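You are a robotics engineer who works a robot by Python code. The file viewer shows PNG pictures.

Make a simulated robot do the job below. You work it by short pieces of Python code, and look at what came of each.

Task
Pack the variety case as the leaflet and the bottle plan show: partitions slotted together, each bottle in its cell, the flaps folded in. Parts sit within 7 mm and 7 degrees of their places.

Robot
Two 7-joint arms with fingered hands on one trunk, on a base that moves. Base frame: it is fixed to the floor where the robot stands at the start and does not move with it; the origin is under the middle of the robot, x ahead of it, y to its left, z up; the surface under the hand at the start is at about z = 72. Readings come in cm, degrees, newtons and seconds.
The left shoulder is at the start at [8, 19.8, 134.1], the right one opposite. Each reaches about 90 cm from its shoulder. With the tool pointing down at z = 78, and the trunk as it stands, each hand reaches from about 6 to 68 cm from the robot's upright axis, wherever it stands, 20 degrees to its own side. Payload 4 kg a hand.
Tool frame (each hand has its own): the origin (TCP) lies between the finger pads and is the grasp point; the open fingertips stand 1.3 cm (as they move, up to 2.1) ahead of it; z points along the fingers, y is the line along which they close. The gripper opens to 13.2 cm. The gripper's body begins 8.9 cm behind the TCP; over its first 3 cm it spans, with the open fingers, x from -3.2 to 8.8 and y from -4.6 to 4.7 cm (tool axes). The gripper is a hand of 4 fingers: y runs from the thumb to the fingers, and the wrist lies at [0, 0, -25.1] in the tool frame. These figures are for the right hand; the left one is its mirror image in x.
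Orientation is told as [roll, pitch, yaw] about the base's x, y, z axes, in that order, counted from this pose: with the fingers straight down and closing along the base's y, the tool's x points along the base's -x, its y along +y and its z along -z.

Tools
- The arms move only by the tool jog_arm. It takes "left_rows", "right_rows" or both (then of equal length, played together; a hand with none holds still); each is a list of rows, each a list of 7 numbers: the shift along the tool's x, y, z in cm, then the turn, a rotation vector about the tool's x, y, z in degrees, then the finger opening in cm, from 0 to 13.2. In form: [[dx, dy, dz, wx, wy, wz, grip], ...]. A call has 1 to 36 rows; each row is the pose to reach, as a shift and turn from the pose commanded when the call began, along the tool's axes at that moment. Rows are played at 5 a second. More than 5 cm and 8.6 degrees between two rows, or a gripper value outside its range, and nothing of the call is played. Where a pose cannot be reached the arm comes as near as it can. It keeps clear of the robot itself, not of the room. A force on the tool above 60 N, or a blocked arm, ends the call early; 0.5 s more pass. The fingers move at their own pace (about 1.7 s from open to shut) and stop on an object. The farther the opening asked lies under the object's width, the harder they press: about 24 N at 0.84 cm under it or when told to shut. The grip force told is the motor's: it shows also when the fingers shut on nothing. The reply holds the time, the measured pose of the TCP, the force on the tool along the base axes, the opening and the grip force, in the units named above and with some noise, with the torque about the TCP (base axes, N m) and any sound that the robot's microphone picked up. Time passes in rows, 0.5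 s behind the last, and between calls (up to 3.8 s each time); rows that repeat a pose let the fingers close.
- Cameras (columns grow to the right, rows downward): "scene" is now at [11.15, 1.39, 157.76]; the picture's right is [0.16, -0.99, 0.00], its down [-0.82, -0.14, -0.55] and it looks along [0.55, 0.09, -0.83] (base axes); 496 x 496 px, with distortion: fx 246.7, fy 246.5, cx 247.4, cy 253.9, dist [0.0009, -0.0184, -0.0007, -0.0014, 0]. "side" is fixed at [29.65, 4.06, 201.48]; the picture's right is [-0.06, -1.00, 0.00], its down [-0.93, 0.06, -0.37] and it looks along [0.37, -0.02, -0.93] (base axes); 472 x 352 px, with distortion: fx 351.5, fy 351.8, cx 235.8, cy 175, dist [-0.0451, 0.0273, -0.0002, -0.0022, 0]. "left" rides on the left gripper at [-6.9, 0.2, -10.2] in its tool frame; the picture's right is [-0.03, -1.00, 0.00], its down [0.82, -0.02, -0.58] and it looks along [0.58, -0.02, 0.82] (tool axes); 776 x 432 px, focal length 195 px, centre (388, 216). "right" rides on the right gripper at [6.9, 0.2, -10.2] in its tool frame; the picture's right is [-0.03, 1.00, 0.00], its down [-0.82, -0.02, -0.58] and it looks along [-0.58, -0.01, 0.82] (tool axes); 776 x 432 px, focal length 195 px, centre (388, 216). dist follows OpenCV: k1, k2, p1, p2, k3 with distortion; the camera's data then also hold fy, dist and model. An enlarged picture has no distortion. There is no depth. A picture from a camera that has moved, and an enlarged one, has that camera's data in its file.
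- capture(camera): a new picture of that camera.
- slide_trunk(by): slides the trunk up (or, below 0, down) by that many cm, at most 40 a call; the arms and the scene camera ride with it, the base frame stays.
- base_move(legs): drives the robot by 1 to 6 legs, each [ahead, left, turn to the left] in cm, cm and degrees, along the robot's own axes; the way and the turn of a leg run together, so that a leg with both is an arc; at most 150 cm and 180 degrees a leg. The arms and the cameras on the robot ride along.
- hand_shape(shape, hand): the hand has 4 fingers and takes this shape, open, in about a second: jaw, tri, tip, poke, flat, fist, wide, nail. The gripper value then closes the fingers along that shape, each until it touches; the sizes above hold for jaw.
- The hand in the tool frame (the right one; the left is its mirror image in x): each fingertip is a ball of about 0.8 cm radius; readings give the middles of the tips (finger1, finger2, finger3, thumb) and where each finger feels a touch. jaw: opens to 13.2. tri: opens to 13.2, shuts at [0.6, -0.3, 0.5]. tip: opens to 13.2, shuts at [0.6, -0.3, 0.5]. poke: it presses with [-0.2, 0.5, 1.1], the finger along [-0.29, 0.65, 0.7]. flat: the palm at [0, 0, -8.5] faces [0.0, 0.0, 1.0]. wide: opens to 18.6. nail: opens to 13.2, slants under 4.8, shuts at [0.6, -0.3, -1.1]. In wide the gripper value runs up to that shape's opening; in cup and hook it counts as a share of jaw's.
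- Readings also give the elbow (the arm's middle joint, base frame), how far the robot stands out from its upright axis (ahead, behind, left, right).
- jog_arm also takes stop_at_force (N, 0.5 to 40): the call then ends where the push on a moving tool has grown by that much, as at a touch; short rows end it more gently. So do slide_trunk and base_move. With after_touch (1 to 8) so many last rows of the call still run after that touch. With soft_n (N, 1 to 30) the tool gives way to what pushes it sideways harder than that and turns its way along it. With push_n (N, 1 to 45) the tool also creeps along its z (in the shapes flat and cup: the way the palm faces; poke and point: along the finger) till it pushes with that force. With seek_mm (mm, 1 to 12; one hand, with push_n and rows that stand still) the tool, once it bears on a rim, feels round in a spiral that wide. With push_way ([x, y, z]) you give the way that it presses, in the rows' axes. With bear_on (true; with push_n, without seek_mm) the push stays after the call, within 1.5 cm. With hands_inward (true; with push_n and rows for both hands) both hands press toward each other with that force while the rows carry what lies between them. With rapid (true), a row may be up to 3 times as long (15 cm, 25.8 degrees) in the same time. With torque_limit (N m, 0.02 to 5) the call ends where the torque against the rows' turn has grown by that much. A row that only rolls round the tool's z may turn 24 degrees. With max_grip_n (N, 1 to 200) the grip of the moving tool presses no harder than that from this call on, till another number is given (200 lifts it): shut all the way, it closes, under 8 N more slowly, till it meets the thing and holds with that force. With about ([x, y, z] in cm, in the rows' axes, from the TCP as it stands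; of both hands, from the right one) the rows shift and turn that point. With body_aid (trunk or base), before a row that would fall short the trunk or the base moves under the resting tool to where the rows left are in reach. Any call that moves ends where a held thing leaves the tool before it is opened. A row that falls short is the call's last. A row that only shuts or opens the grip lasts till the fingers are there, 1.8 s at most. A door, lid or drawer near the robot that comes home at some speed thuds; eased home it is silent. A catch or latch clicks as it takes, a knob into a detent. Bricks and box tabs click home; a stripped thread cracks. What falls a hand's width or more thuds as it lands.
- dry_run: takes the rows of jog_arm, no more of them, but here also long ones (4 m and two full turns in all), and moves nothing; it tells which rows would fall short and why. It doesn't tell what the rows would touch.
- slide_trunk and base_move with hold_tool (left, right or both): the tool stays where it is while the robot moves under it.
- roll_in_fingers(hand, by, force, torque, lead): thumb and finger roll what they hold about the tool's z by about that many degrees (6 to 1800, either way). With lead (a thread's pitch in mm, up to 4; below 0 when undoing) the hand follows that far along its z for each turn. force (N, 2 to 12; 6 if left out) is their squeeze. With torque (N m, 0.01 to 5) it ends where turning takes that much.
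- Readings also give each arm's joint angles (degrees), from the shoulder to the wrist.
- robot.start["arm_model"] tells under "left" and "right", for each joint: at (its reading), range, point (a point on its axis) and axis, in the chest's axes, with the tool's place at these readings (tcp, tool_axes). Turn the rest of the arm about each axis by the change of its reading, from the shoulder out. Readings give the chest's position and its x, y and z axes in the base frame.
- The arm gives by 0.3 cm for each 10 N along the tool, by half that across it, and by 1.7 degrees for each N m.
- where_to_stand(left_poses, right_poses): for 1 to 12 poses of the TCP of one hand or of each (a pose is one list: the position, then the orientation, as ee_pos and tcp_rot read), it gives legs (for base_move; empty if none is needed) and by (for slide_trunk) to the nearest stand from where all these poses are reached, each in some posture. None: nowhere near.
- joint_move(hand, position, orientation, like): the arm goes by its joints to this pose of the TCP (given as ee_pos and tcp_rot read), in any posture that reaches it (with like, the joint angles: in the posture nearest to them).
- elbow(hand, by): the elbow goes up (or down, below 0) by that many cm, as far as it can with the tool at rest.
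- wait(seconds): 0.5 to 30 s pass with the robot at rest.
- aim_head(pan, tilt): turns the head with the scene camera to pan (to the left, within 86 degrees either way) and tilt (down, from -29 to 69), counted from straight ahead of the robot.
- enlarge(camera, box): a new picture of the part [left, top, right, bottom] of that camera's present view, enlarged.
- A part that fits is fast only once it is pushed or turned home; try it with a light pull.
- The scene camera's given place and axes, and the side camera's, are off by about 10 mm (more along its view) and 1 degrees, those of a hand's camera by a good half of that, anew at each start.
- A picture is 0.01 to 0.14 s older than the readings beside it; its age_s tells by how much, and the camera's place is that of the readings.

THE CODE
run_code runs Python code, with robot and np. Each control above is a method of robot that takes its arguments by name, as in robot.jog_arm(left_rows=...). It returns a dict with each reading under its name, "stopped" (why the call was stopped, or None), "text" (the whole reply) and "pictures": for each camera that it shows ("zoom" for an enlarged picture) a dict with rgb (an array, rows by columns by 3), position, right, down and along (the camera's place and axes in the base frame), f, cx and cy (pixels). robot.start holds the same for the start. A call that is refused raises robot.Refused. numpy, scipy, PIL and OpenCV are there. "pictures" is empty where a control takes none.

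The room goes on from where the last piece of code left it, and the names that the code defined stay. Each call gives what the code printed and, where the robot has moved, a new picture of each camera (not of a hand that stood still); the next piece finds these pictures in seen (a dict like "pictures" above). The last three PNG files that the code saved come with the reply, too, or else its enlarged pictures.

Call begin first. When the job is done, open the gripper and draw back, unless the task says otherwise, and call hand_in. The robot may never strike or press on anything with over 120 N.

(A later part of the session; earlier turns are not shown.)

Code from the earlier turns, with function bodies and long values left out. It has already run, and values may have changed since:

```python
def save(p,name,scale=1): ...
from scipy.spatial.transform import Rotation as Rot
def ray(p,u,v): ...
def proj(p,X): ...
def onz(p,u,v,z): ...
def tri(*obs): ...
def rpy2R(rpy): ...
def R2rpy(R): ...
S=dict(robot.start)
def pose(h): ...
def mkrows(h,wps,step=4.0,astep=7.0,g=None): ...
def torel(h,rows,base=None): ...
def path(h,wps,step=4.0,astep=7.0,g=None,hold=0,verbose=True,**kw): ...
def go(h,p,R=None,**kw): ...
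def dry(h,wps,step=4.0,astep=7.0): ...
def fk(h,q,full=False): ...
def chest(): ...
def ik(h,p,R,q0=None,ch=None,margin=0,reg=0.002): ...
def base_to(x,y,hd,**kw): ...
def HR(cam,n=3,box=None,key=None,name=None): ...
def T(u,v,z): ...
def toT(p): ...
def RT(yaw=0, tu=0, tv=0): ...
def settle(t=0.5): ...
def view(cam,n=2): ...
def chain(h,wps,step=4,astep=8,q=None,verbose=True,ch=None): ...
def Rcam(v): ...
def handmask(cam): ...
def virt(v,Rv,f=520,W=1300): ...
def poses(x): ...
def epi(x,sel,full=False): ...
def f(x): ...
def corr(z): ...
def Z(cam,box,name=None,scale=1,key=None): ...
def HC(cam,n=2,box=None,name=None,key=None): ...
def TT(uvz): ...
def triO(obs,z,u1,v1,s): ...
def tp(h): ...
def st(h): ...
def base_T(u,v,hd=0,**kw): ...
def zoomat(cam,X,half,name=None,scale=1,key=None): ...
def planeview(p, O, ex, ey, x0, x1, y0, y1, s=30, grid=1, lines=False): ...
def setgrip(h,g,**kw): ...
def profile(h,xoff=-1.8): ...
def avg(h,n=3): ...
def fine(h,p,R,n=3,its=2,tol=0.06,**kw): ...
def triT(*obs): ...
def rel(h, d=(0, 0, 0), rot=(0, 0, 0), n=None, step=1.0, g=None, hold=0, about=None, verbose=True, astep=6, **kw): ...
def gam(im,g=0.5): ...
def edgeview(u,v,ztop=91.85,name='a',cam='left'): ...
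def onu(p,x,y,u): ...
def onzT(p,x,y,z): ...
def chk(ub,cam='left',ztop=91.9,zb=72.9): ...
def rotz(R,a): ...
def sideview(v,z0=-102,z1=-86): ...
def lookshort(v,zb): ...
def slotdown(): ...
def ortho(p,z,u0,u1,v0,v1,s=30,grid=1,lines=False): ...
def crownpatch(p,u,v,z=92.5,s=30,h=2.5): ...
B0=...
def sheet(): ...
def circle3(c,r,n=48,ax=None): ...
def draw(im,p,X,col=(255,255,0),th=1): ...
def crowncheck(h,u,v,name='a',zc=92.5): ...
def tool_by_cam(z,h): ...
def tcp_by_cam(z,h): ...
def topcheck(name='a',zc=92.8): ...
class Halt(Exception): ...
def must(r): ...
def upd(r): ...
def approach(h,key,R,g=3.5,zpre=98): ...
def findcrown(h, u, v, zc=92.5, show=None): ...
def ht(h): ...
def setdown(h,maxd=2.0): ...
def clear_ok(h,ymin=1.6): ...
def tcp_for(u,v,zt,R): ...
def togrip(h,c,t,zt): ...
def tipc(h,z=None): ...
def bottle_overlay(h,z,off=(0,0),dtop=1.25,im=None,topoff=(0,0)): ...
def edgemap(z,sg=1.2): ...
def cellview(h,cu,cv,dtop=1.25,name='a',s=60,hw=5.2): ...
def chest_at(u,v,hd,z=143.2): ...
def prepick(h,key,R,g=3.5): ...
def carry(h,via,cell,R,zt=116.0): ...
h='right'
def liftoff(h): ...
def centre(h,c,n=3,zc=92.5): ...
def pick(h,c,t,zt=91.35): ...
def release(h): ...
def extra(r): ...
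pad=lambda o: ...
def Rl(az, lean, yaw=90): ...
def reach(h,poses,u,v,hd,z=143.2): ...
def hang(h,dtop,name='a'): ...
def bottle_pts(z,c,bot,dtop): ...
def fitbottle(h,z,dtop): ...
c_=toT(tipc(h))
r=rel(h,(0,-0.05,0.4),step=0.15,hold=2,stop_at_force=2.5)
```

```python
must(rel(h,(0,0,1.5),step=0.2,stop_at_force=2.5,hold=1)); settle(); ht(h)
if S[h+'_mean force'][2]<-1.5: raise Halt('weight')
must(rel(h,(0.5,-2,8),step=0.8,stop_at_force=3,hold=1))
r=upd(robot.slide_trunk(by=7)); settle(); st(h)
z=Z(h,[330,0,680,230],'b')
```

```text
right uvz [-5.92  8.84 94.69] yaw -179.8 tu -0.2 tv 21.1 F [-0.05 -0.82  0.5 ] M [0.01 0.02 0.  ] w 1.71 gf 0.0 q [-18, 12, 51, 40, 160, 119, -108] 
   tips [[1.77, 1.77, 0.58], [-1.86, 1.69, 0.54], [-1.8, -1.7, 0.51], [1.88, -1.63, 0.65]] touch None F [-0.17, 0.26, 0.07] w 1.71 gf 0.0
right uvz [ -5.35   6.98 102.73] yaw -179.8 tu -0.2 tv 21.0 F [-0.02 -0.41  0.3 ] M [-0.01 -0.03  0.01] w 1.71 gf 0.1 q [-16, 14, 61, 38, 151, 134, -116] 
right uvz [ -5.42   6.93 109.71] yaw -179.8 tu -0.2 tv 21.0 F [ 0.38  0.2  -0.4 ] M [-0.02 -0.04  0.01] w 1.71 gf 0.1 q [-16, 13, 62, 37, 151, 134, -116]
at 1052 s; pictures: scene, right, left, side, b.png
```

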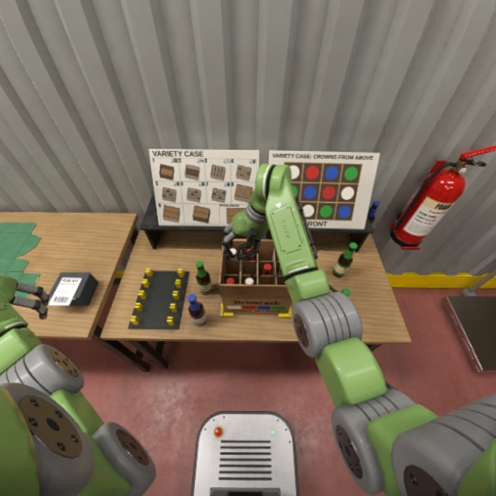

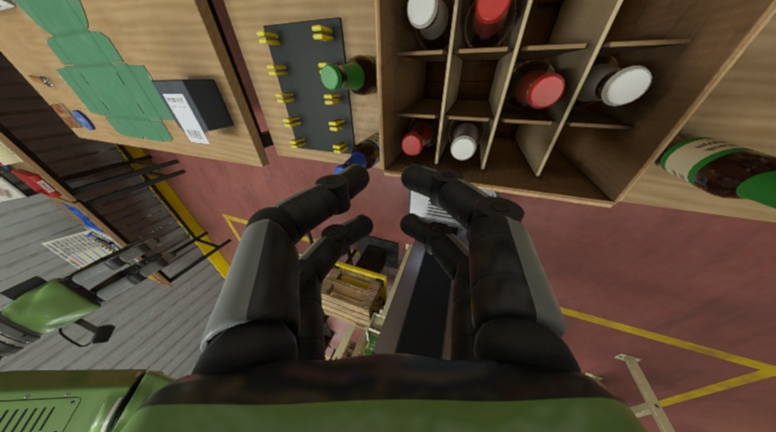

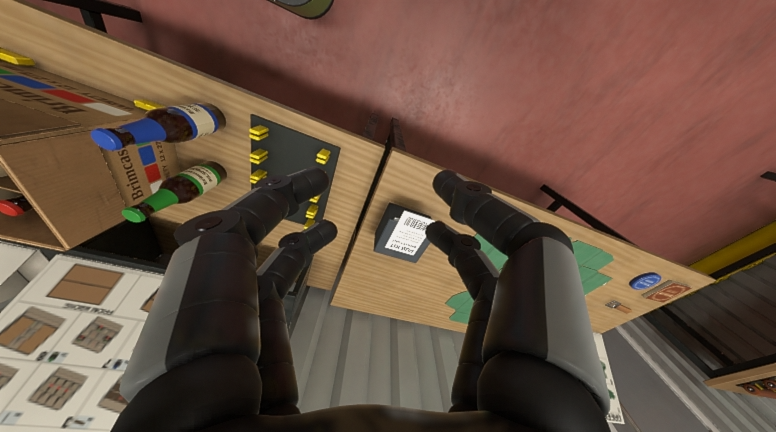

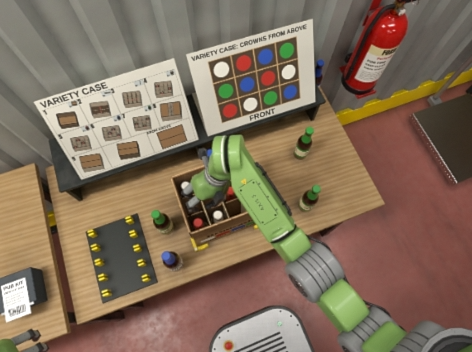

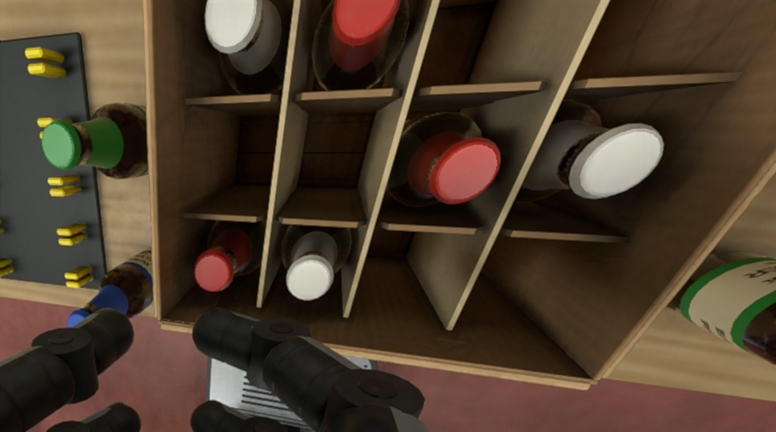

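```python
def park(h,z=108,**kw):
    b=toT(np.array(S['chest position'])); sg=1 if h=='left' else -1
    R=RT(200) if h=='left' else RT(-20)
    p,R_=pose(h); t=toT(p); Rm=Rot.from_matrix(R_)*Rot.from_rotvec((Rot.from_matrix(R_).inv()*Rot.from_matrix(R)).as_rotvec()*0.5)
    return b,sg,R
b,sg,Rp=park('right')
wps=[(T(-8,-12,108),RT(110)),(T(-16,-35,108),RT(45)),(T(b[0]+36,b[1]-54,108),Rp)]
print(dry('right',wps)); must(path('right',wps,g=3.5))
must(base_T(-62,-3))
h='left'; setgrip(h,3.5,max_grip_n=24)
R=Rl(0,22); u,v=B0['B1']
wps=[(tcp_for(-16,36,106,Rl(0,10,145)),Rl(0,10,145)),(tcp_for(u,v,103,R),R)]
d=dry(h,wps+[(tcp_for(u,v,91.2,R),R)]); print(d)
if d.startswith('every'):
    must(path(h,wps,g=3.5)); c,t=prepick(h,'B1',R)
```

```text
right hand would fall short: row 6 (row 6: joint 3, 4, 7 at its end (1 is at the shoulder); short by 5.1 cm and 181.0 degrees; another posture of the arm reaches the last pose; with body_aid the robot looks for a place from which the rows are in reach)
right fingertips at the last pose, as now bent (base frame): [[54.3, -47.4, 107.5], [57.9, -47.6, 107.6], [57.8, -51.0, 107.6], [54.1, -50.8, 107.5]]
right uvz [-26.02 -50.49 108.08] yaw -20.0 tu 0.3 tv -0.3 F [ 0.23 -0.6   0.3 ] M [0.01 0.01 0.  ] w 3.33 gf 0.2 q [51, -7, 76, 46, 117, 152, -4] 
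base [7.8, -14.31, 17.8] chest [7.83, -14.87, 143.26] None
  base in T [-61.64  -2.57 143.26] None
every row is in reach
left fingertips at the last pose, as now bent (base frame): [[44.4, 25.0, 90.0], [45.4, 21.6, 90.0], [49.9, 22.9, 91.8], [48.9, 26.4, 91.9]]
left uvz [-12.98  21.73 103.32] yaw 90.0 tu 21.8 tv 0.2 F [-0.21 -0.67  1.2 ] M [ 0.01 -0.    0.01] w 3.43 gf 0.1 q [8, -37, 72, 78, 147, 111, -44] 
left uvz [-12.73  21.91  95.31] yaw 90.1 tu 21.7 tv 0.0 F [ 0.38 -0.12 -0.2 ] M [ 0.03 -0.01  0.01] w 3.44 gf 0.1 q [8, -33, 60, 75, 154, 96, -38] 
crown [-12.6   22.07] tcp by cam [-12.7   21.91  95.09]
at 1071 s; pictures: scene, right, left, side, b.png
```

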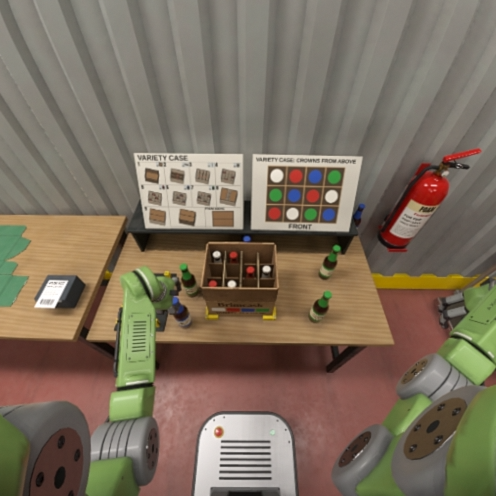

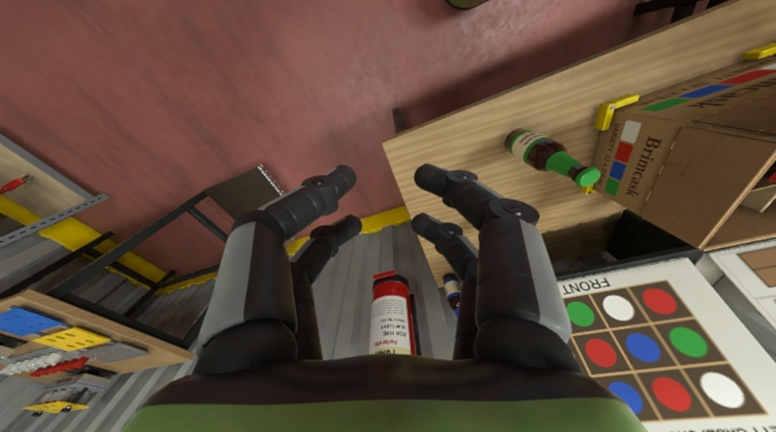

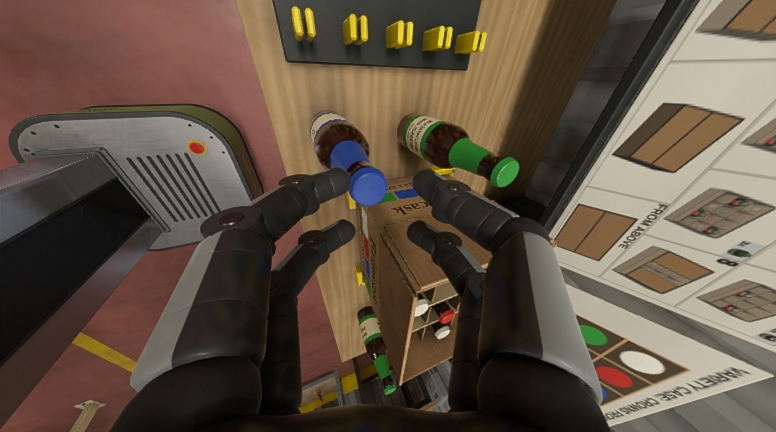

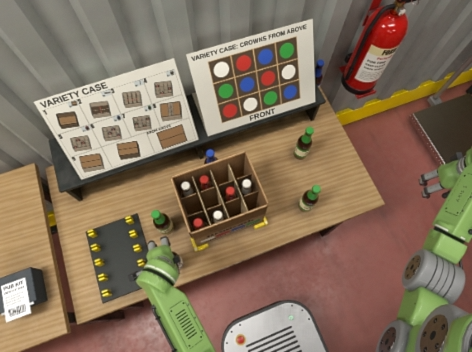

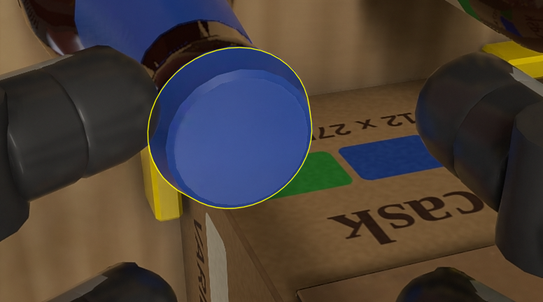

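```python
dtop=pick(h,c,t,zt=91.2); print('dtop',dtop)
must(rel(h,(0,0,1.5),step=0.5,verbose=False))
must(rel(h,(0,0,0),(0,7,0),about=tipc(h),astep=2,hold=3)); settle(1.0)
print(hang(h,dtop))
```

```text
left uvz [-12.82  22.3   91.95] yaw 90.0 tu 21.7 tv 0.1 F [ 0.57 -0.18 -0.1 ] M [-0.01 -0.02 -0.01] w 3.44 gf 0.1 q [9, -31, 56, 72, 157, 90, -36] 
crown [-12.7   22.03] tcp by cam [-12.8   22.18  91.86]
  off [-0.08 -0.15]
crown [-12.54  22.09] tcp by cam [-12.66  22.07  91.83]
  off [-0.07  0.02]
   tips [[-1.8, 0.6, 0.34], [1.8, 0.44, 0.23], [1.75, -0.77, 0.4], [-1.93, -0.4, 0.27]] touch [None, None, [1.58, -0.29, 0.42], None] F [-0.01, 0.23, -1.73] w 0.13 gf 16.7
   tips [[-1.8, 0.6, 0.34], [1.78, 0.3, 0.31], [1.75, -0.77, 0.4], [-1.89, -0.28, 0.34]] touch None F [0.01, 0.08, -4.48] w 0.01 gf 24.1
dtop 0.9748875348790307
left uvz [-12.84  22.18  94.96] yaw 90.1 tu 15.1 tv 0.0 F [-0.37 -0.51 -5.3 ] M [-0.01  0.04  0.03] w 0.01 gf 24.0 q [8, -28, 62, 68, 149, 105, -41] 
tips [-12.64  22.21  94.23] FOOT [-12.4   22.06  75.21] F [-0.1, 0.14, -4.63]
[  0.24  -0.15 -19.03]
at 1092 s; pictures: scene, left, side, b.png, c.png, a.png
```

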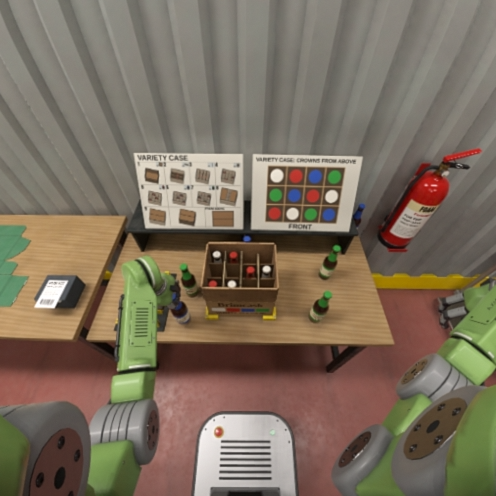

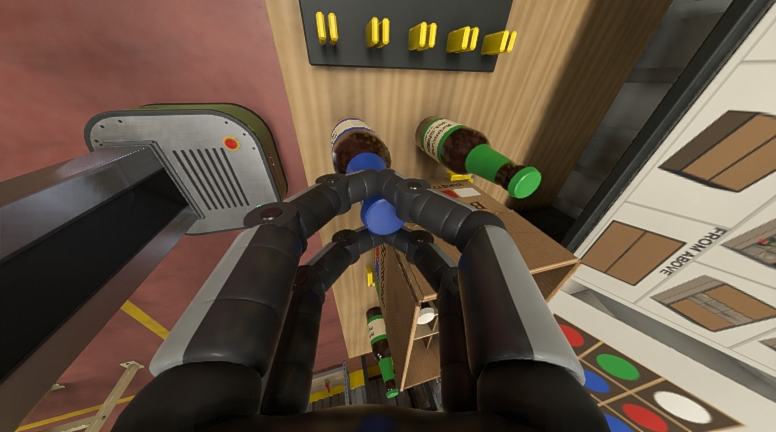

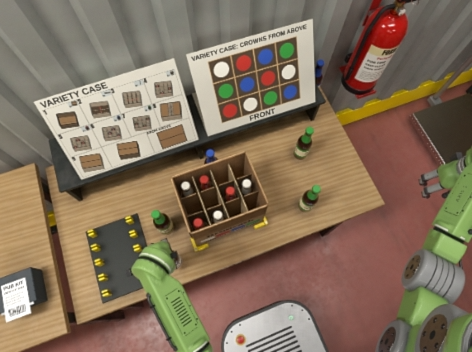

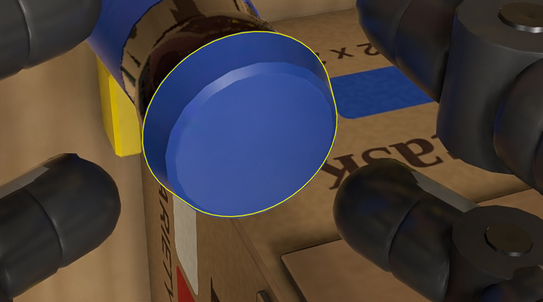

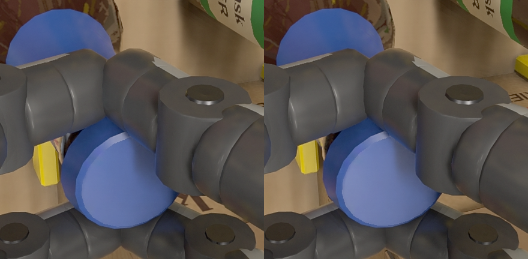

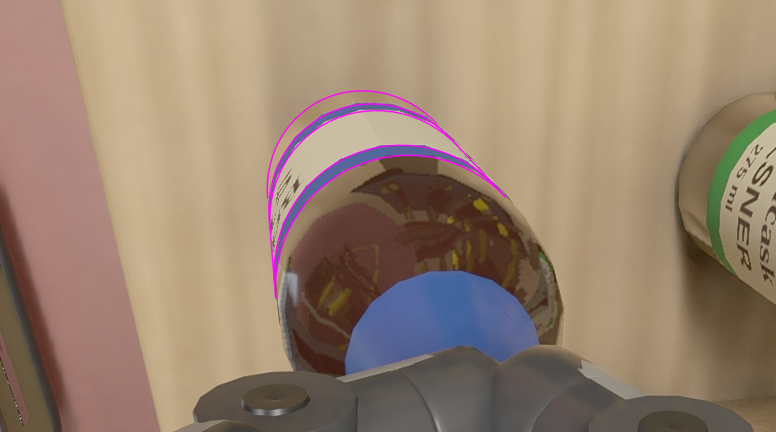

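```python
dtop=1.15
c0=toT(tipc(h))
wps=[(tcp_for(c0[0],c0[1],116,Rl(0,15)),Rl(0,15)),(tcp_for(-8,8,116,Rl(-45,15)),Rl(-45,15)),(tcp_for(-6.0,-9.4,116,Rl(-90,15)),Rl(-90,15))]
d=dry(h,wps); print(d)
if d.startswith('every'):
    must(path(h,wps[:1],step=2.5,verbose=False)); must(path(h,wps[1:],step=1.8,astep=4,hold=3)); settle(1.0)
    b=cellview(h,-6.05,-9.55,dtop)
    z=Z(h,[170,40,440,190],key='w'); save(gam(ortho('w',95.85,-11,-2,-14,1,50,1),0.7),'b.png')
```

```text
every row is in reach
left fingertips at the last pose, as now bent (base frame): [[64.2, -2.8, 116.0], [60.9, -4.1, 116.2], [61.2, -5.1, 116.4], [64.6, -3.6, 116.3]]
left uvz [ -6.02  -9.28 116.41] yaw -0.3 tu -0.5 tv -15.1 F [-0.32  0.31 -4.5 ] M [ 0.01 -0.03  0.  ] w 0.01 gf 24.1 q [-23, 21, 69, 26, 139, 142, -118] 
tips [ -5.98  -9.57 115.57] FOOT [ -6.23 -10.26  96.72] F [-0.11, -0.22, -4.71]
at 1100 s; pictures: scene, left, side, a.png, b.png
```

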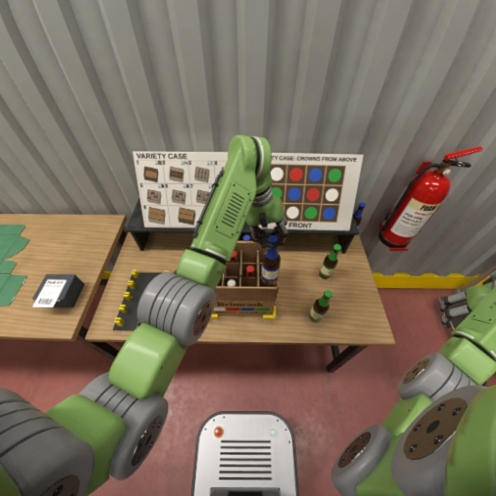

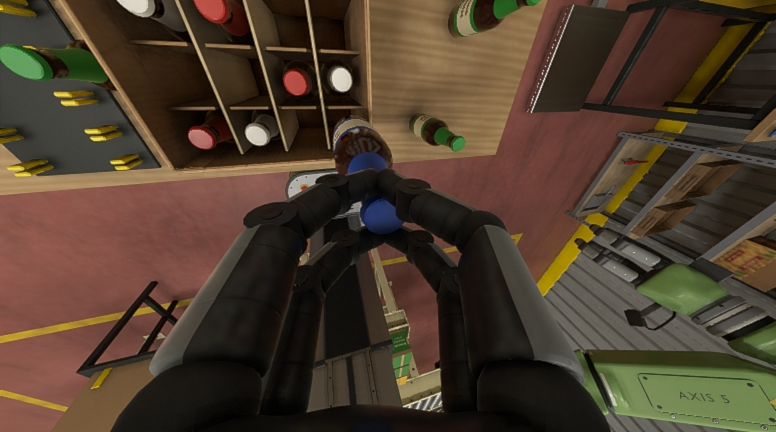

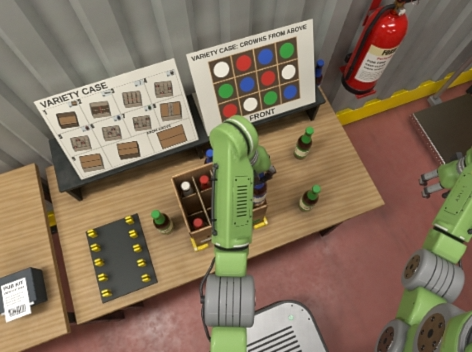

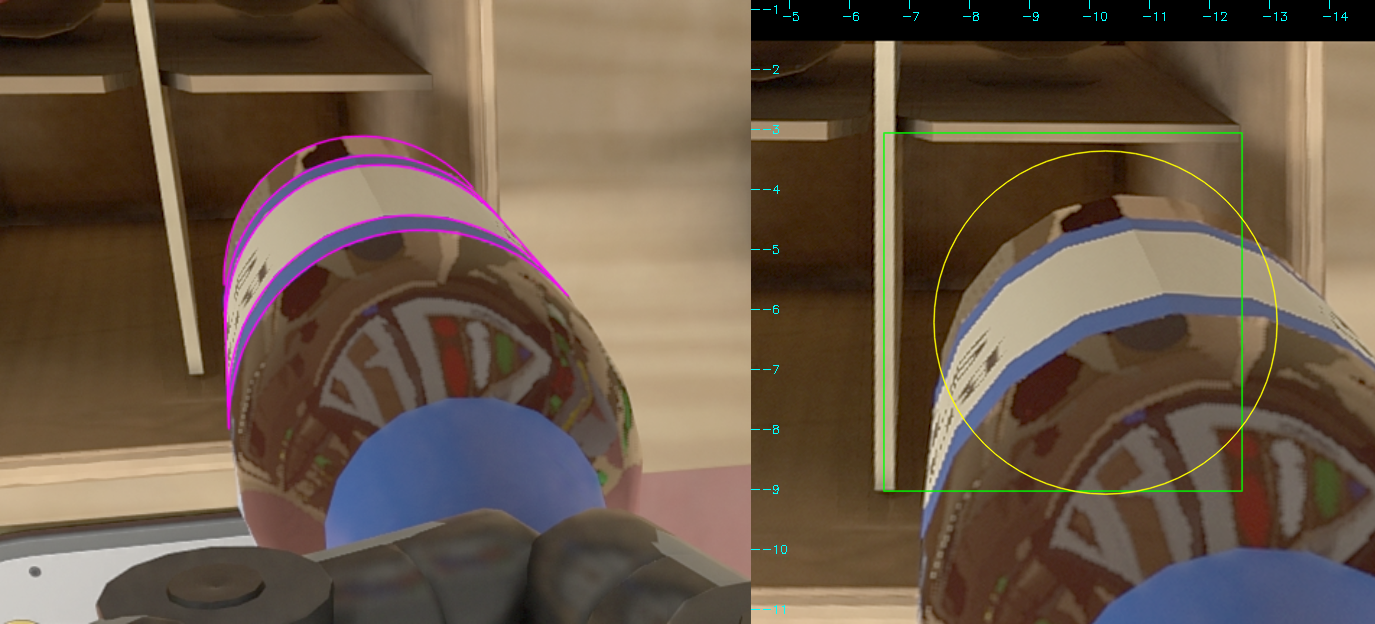

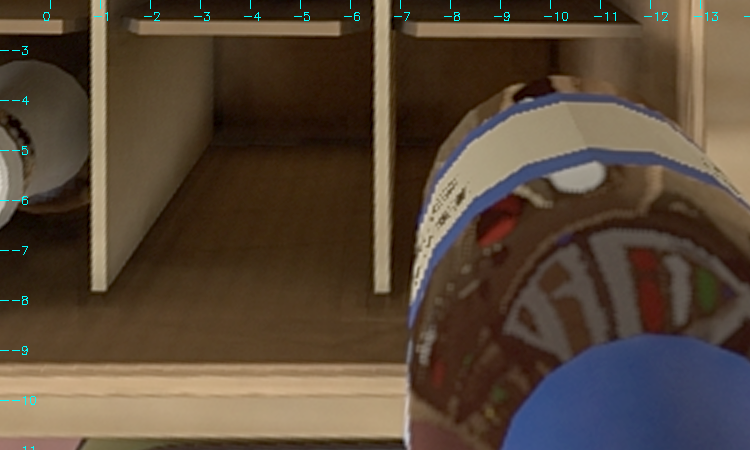

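```python
must(rel(h,(0,0,0.3),(1.8,0,0),about=tipc(h),hold=3,verbose=False)); settle(1.0)
b=cellview(h,-6.22,-9.65,dtop)
```

```text
tips [ -6.11  -9.67 116.09] FOOT [-6.37 -9.87 97.24] F [-0.1, -0.17, -4.41]
at 1103 s; pictures: scene, left, side, a.png
```

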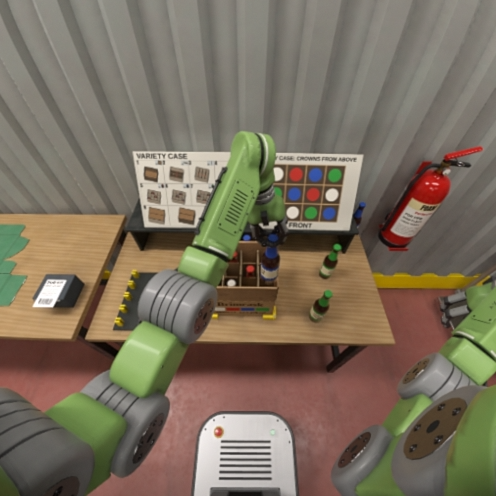

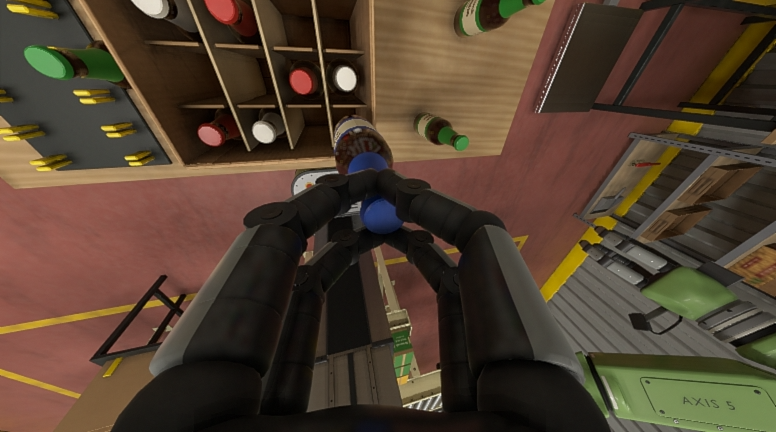

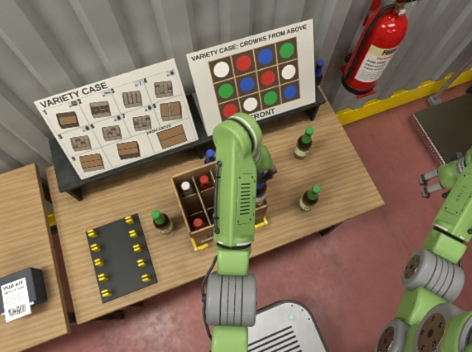

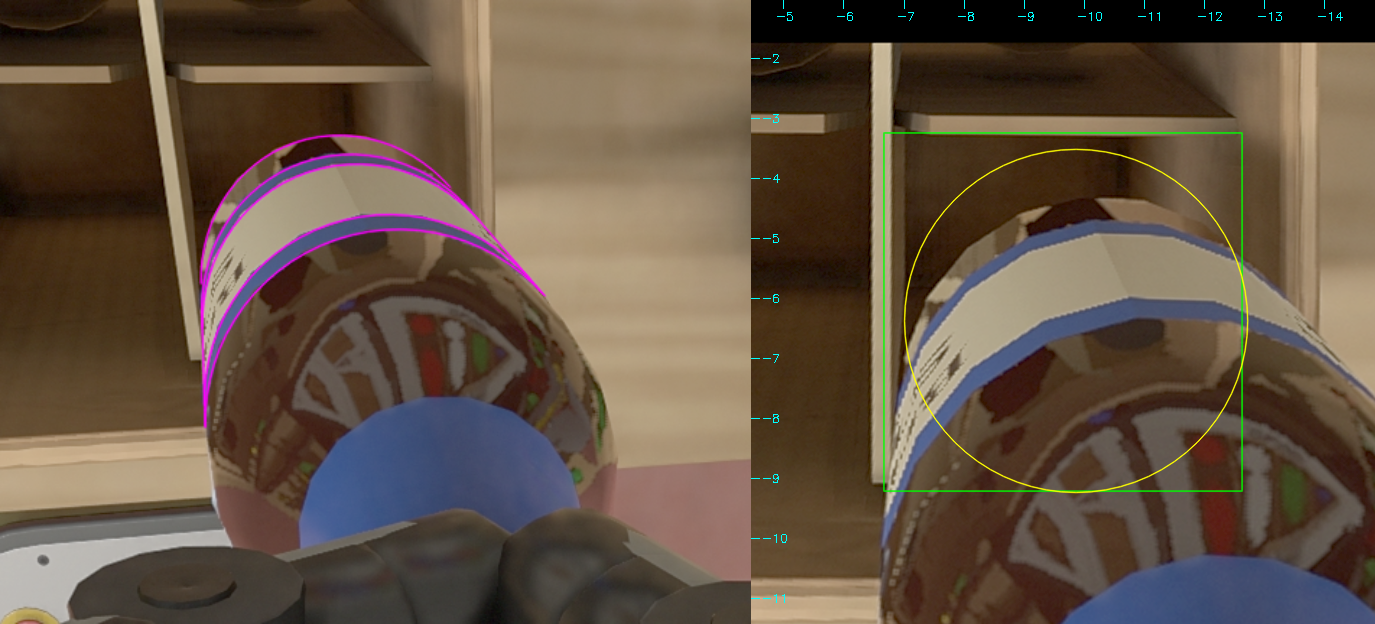

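```python
must(rel(h,(0.1,0.25,0),hold=2,verbose=False)); settle()
must(rel(h,(0,0,-4.3),step=0.35,stop_at_force=2,verbose=False)); settle()
b=cellview(h,-6.25,-9.67,dtop)
```

```text
tips [ -6.01  -9.26 111.72] FOOT [-6.28 -9.47 92.87] F [0.2, -0.09, -4.36]
at 1108 s; pictures: scene, left, side, a.png
```

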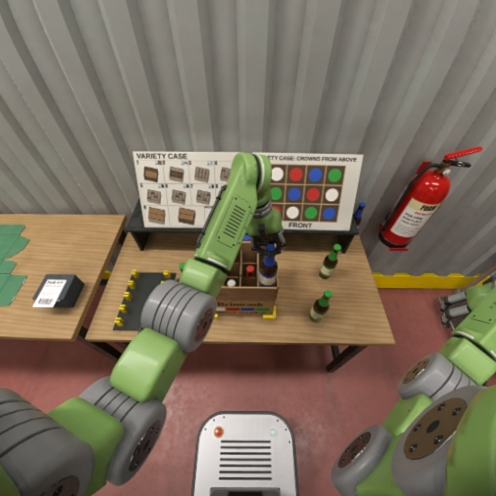

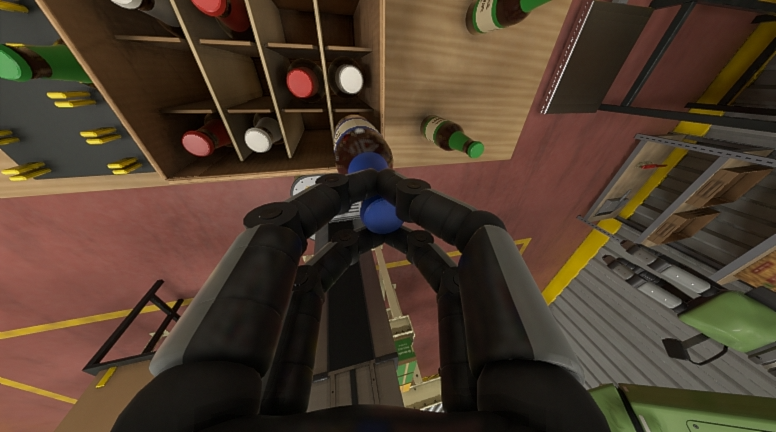

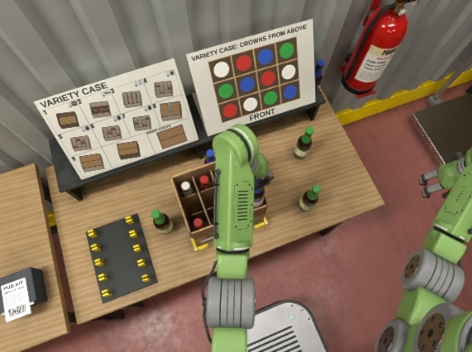

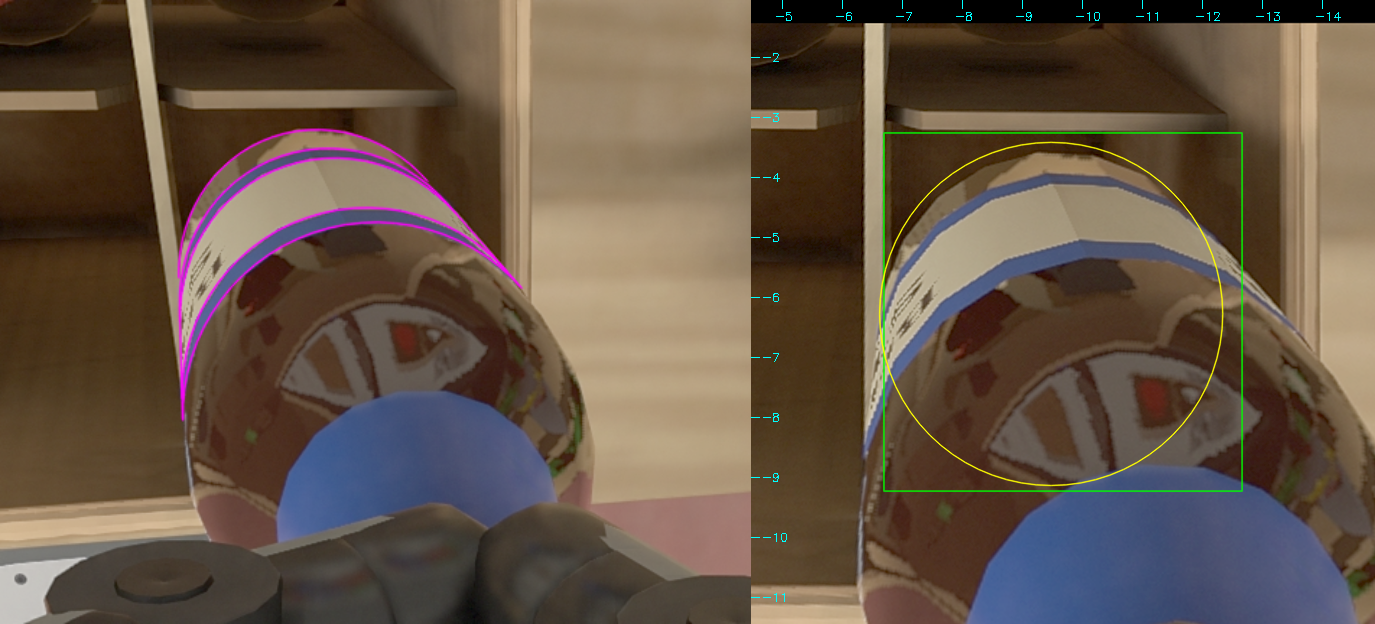

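```python
must(rel(h,(0,-0.15,0),hold=2,verbose=False))
must(rel(h,(0,0,-3.0),step=0.2,stop_at_force=2.5,verbose=False)); settle(); print(S[h+'_mean force'])
r=upd(robot.slide_trunk(by=-7,stop_at_force=3)); must(r); settle(); st(h)
c_=toT(tipc(h))
must(rel(h,(-6.1-c_[0],-9.4-c_[1],94.6-c_[2]),step=0.7,stop_at_force=2.5,hold=2)); settle(); ht(h)
must(rel(h,(0,0,0),(-7.7,0,0),about=tipc(h),astep=1.5,hold=2,stop_at_force=3.5)); settle(); ht(h)
c_=toT(tipc(h)); print(c_)
r=rel(h,(0,0,92.25-c_[2]),step=0.2,stop_at_force=2.5,hold=2); settle(); ht(h); print(toT(tipc(h)))
z=Z(h,[288,100,488,261],'a')
```

```text
[-0.17, 0.28, -4.55]
left uvz [ -6.16  -9.17 102.35] yaw -0.1 tu -0.4 tv -13.4 F [ 0.23 -0.6  -4.8 ] M [ 0.01  0.01 -0.01] w 0.01 gf 24.3 q [-23, 17, 61, 33, 144, 133, -112] 
left uvz [-6.03 -9.18 95.07] yaw -0.1 tu -0.4 tv -13.5 F [-0.44 -0.39 -3.9 ] M [-0.01 -0.02  0.01] w 0.01 gf 23.8 q [-23, 16, 51, 36, 151, 121, -106] 
   tips [[-1.8, 0.6, 0.34], [1.78, 0.3, 0.31], [1.75, -0.77, 0.4], [-1.89, -0.28, 0.34]] touch None F [-0.19, -0.01, -4.83] w 0.01 gf 24.0
left uvz [-5.96 -8.98 94.99] yaw -0.3 tu -0.3 tv -21.0 F [ 0.11  1.01 -4.2 ] M [ 0.14 -0.01  0.  ] w 0.01 gf 24.1 q [-20, 13, 50, 40, 160, 118, -107] 
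   tips [[-1.8, 0.6, 0.34], [1.78, 0.3, 0.31], [1.75, -0.77, 0.4], [-1.89, -0.28, 0.34]] touch None F [-0.17, 0.36, -4.05] w 0.01 gf 24.0
[-5.99 -9.16 94.52]
left uvz [-6.09 -9.05 92.83] yaw -0.3 tu -0.3 tv -20.9 F [-0.36  0.85 -4.6 ] M [ 0.11 -0.    0.02] w 0.01 gf 23.8 q [-20, 13, 47, 40, 162, 114, -106] 
   tips [[-1.8, 0.6, 0.34], [1.78, 0.3, 0.31], [1.75, -0.77, 0.4], [-1.89, -0.28, 0.34]] touch None F [-0.22, 0.42, -4.57] w 0.01 gf 23.8
[-6.09 -9.22 92.38]
at 1128 s; pictures: scene, right, left, side, a.png
```

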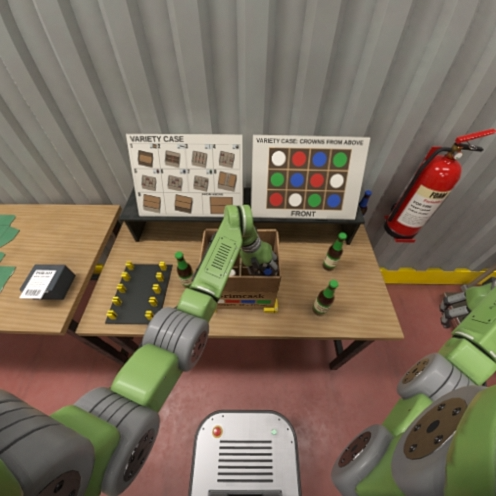

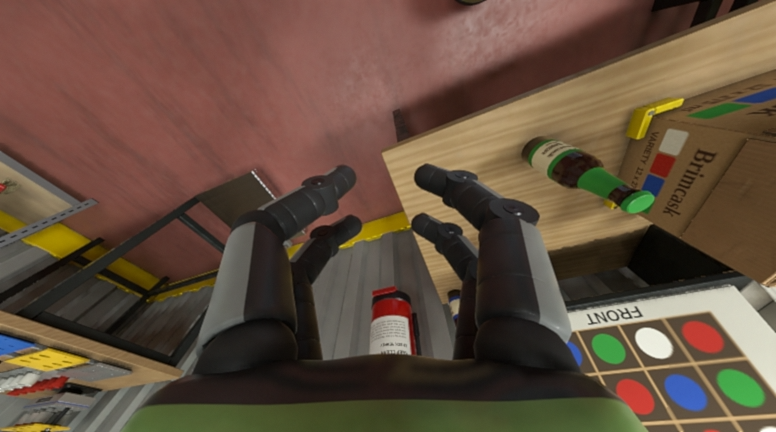

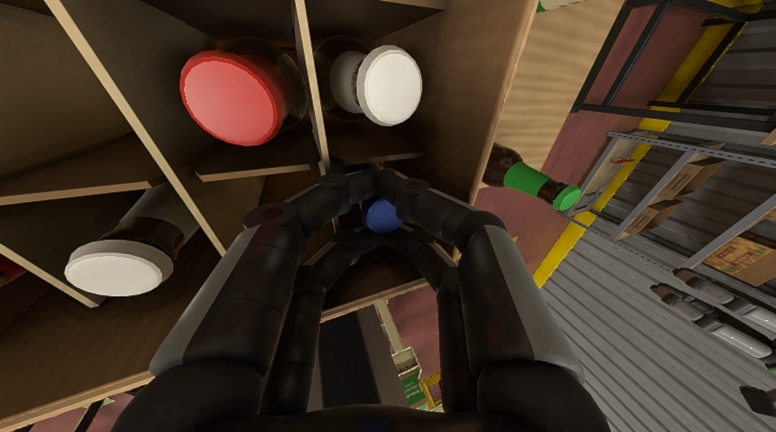

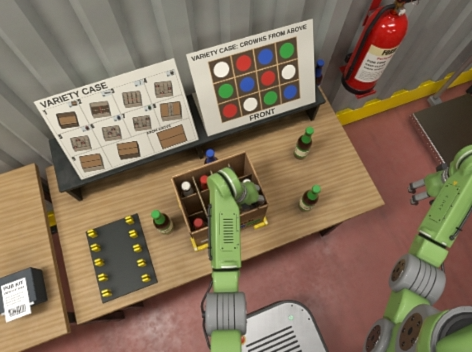

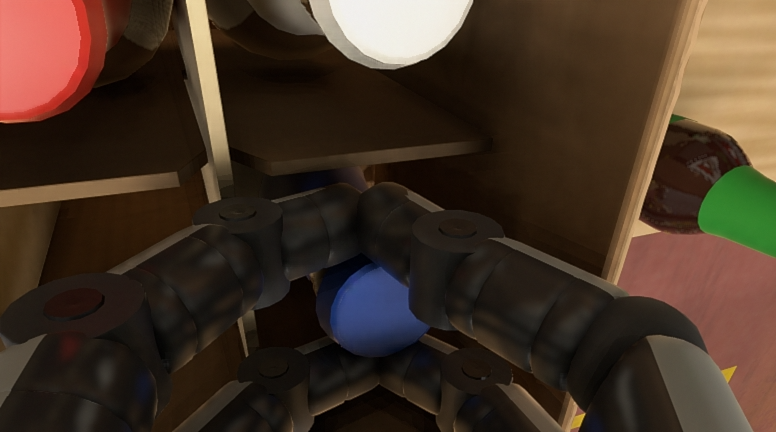

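```python
r=rel(h,(0,-0.1,-0.3),step=0.1,stop_at_force=1.8,hold=2); settle(); ht(h)
setgrip(h,0.5); settle(1.0); ht(h)
r=rel(h,(0,0,0.5),step=0.15,hold=2,stop_at_force=2.5,verbose=False); settle(); ht(h)
setgrip(h,1.9); settle(1.0); ht(h); st(h)
z=Z(h,[288,100,488,261],'a')
```

```text
left uvz [-6.1  -9.21 92.66] yaw -0.3 tu -0.3 tv -20.9 F [ 0.19  0.26 -3.4 ] M [ 0.13 -0.02  0.  ] w 0.01 gf 23.7 q [-20, 13, 47, 40, 162, 114, -106] stopped in row 6 (left hand): the force on the tool changed by as much as was asked; the commanded pose now lies on the row's line, as far along as the tool got
   >> left joints allow a turn about the tool's z of: [60.0, -280.0] | stopped in row 6 (left hand): the force on the tool changed by as much as was asked; the commanded pose now lies on the row's line, as far along as the tool got
   tips [[-1.8, 0.6, 0.34], [1.78, 0.3, 0.31], [1.75, -0.77, 0.4], [-1.89, -0.28, 0.34]] touch None F [-0.66, 0.33, -3.41] w 0.01 gf 24.4
   tips [[-1.74, 1.01, 0.51], [1.75, 1.05, 0.47], [1.78, -1.11, 0.62], [-1.91, -1.1, 0.5]] touch [None, None, [1.28, -0.83, 0.52], [-1.33, -0.88, 0.29]] F [-0.51, 0.55, -0.88] w 0.55 gf 0.0
   tips [[-1.74, 1.01, 0.51], [1.75, 1.05, 0.47], [1.78, -1.11, 0.62], [-1.91, -1.1, 0.5]] touch [None, None, [1.26, -0.8, 0.53], None] F [-0.4, -0.74, 0.39] w 0.47 gf 0.1
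   tips [[-1.81, 1.7, 0.49], [1.83, 1.78, 0.51], [1.81, -1.78, 0.62], [-1.89, -1.78, 0.56]] touch [None, None, [1.76, -4.26, -0.78], None] F [-1.58, 3.65, -0.81] w 1.8 gf 0.0
left uvz [-5.94 -8.94 93.06] yaw -0.4 tu -0.4 tv -21.1 F [ 0.05  4.18 -1.  ] M [-0.06 -0.02 -0.07] w 1.8 gf 0.0 q [-20, 14, 48, 40, 162, 115, -106]
at 1136 s; pictures: scene, left, side, a.png
```

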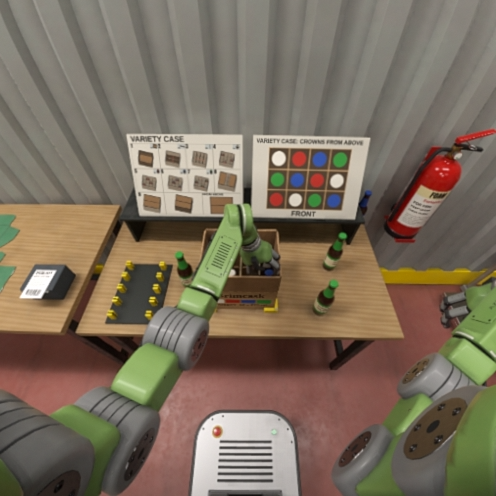

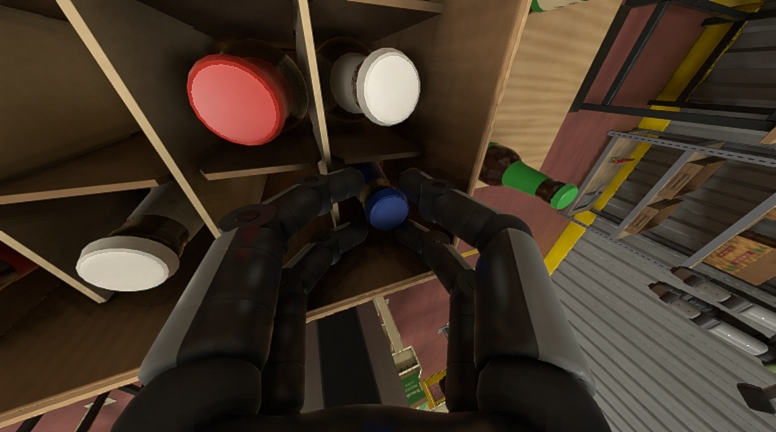

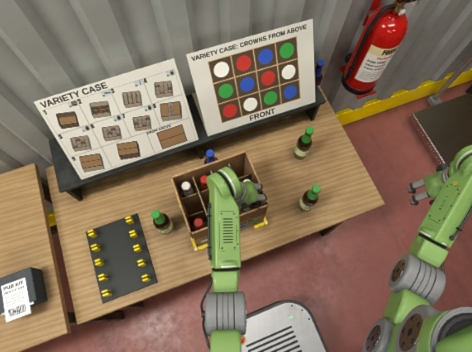

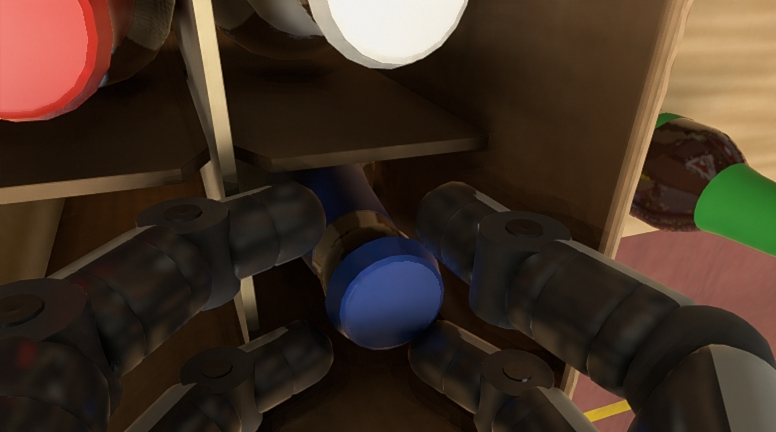

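```python
rel(h,(0,0.25,0.8),step=0.2,hold=2); ht(h)
if S[h+'_mean force'][2]<-2.5: raise Halt('weight')
rel(h,(0,0.5,1.0),step=0.25,hold=2,verbose=False); ht(h)
if S[h+'_mean force'][2]<-1.5: raise Halt('weight')
must(rel(h,(0.5,2,8),step=0.8,stop_at_force=3,hold=1))
r=upd(robot.slide_trunk(by=7)); settle(); st(h)
z=Z(h,[90,0,440,230],'b')
```

```text
left uvz [-5.95 -8.87 94.05] yaw -0.3 tu -0.5 tv -21.0 F [-0.07  0.13 -0.2 ] M [-0.04  0.02 -0.05] w 1.87 gf 0.1 q [-20, 13, 49, 40, 161, 116, -107] 
   tips [[-1.81, 1.7, 0.49], [1.83, 1.78, 0.51], [1.8, -2.0, 0.62], [-1.89, -1.78, 0.56]] touch [None, None, [1.88, -4.12, -0.38], None] F [-0.42, 0.78, 0.53] w 1.87 gf 0.1
   tips [[-1.81, 1.7, 0.49], [1.83, 1.78, 0.51], [1.76, -1.9, 0.46], [-1.89, -1.78, 0.56]] touch None F [-0.23, 0.1, 0.15] w 1.83 gf 0.0
left uvz [ -5.56  -6.39 103.  ] yaw -0.3 tu -0.4 tv -20.9 F [-0.19  0.06 -0.3 ] M [-0.01  0.03 -0.01] w 1.83 gf 0.2 q [-17, 13, 61, 38, 152, 133, -116] 
left uvz [ -5.46  -6.26 110.01] yaw -0.3 tu -0.4 tv -20.8 F [0.28 0.23 0.7 ] M [-0.01  0.    0.01] w 1.83 gf 0.0 q [-17, 13, 62, 37, 152, 133, -116]
at 1145 s; pictures: scene, right, left, side, b.png
```

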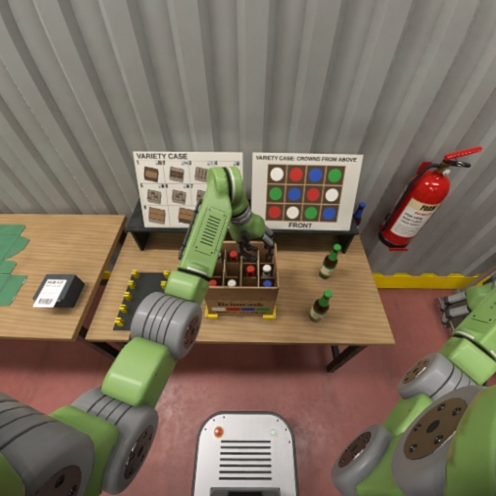

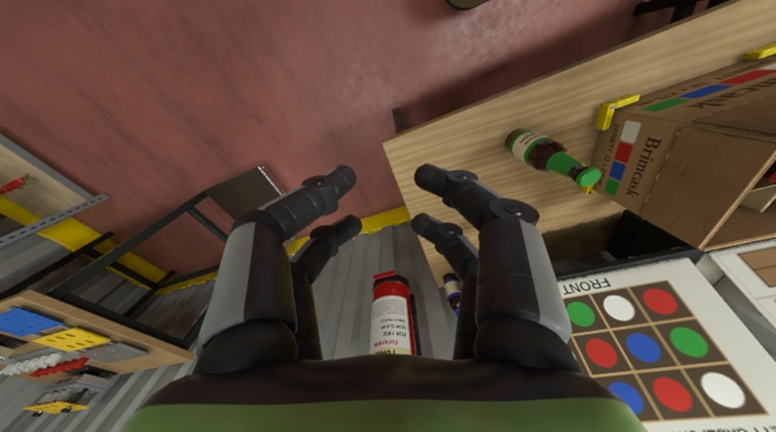

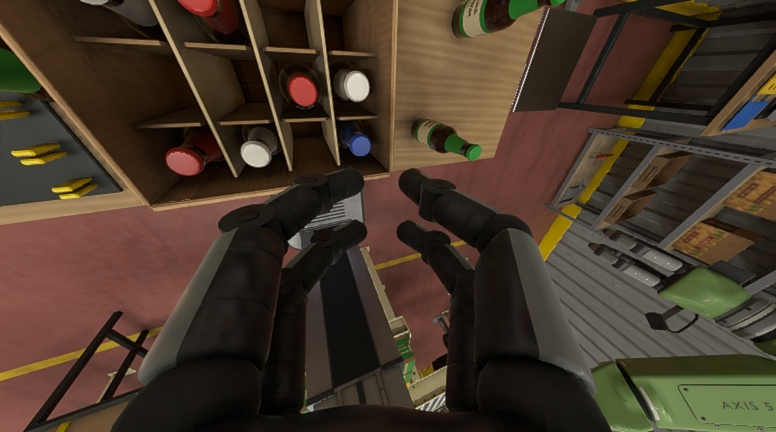

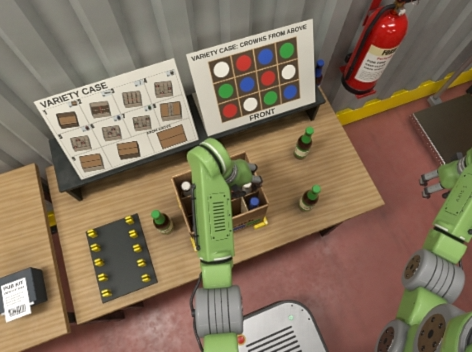

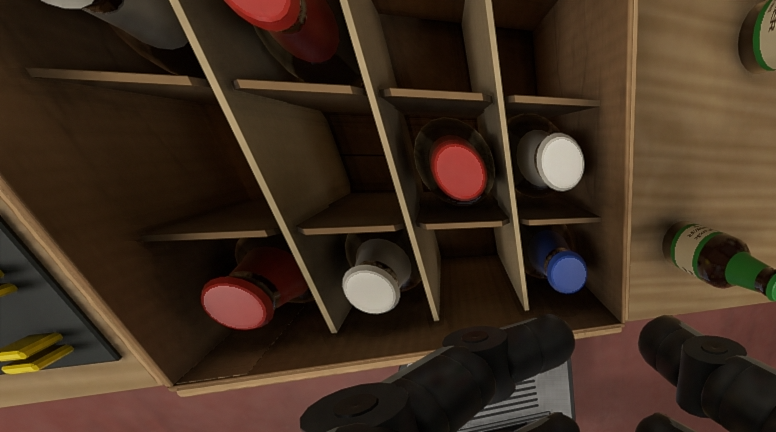

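```python
must(path(h,[(T(-6,0,106),RT(90)),(T(-6,0,106),RT(180))],g=3.5))
must(base_T(-45,-3))
R=RT(180); u,v=B0['B2']
d=dry(h,[(tcp_for(u,v,103,R),R),(tcp_for(u,v,91.3,R),R),(tcp_for(u,v,116,R),R),(tcp_for(6.6,-3.3,116,R),R),(tcp_for(6.6,-3.3,91.7,R),R)]); print(d)
if d.startswith('every'):
    must(go(h,tcp_for(u,v,103,R),R)); c,t=prepick(h,'B2',R)
```

```text
left uvz [ -5.98  -0.17 105.94] yaw -179.9 tu -0.1 tv -0.0 F [ 0.44  0.07 -0.3 ] M [-0.02 -0.04 -0.01] w 3.4 gf 0.0 q [-20, 19, 39, 57, 114, 155, 44] 
base [22.8, -9.67, 18.1] chest [23.56, -9.7, 143.05] None
  base in T [-45.44  -3.03 142.97] None
every row is in reach
left fingertips at the last pose, as now bent (base frame): [[72.0, 2.7, 91.6], [75.4, 3.8, 91.6], [73.9, 8.5, 91.5], [70.3, 7.5, 91.5]]
left uvz [ 15.05  -1.92 103.73] yaw 179.9 tu -0.2 tv 0.0 F [-0.11  0.66 -0.5 ] M [0.03 0.   0.01] w 3.4 gf 0.1 q [-20, 36, 20, 52, 128, 138, 57] 
left uvz [14.89 -2.09 95.43] yaw -179.7 tu -0.2 tv -0.1 F [ 0.23 -0.28 -0.4 ] M [-0.01  0.01  0.  ] w 3.4 gf 0.0 q [-20, 39, 8, 50, 140, 118, 70] 
crown [15.13 -2.24] tcp by cam [14.95 -2.26 95.13]
at 1158 s; pictures: scene, right, left, side, b.png
```

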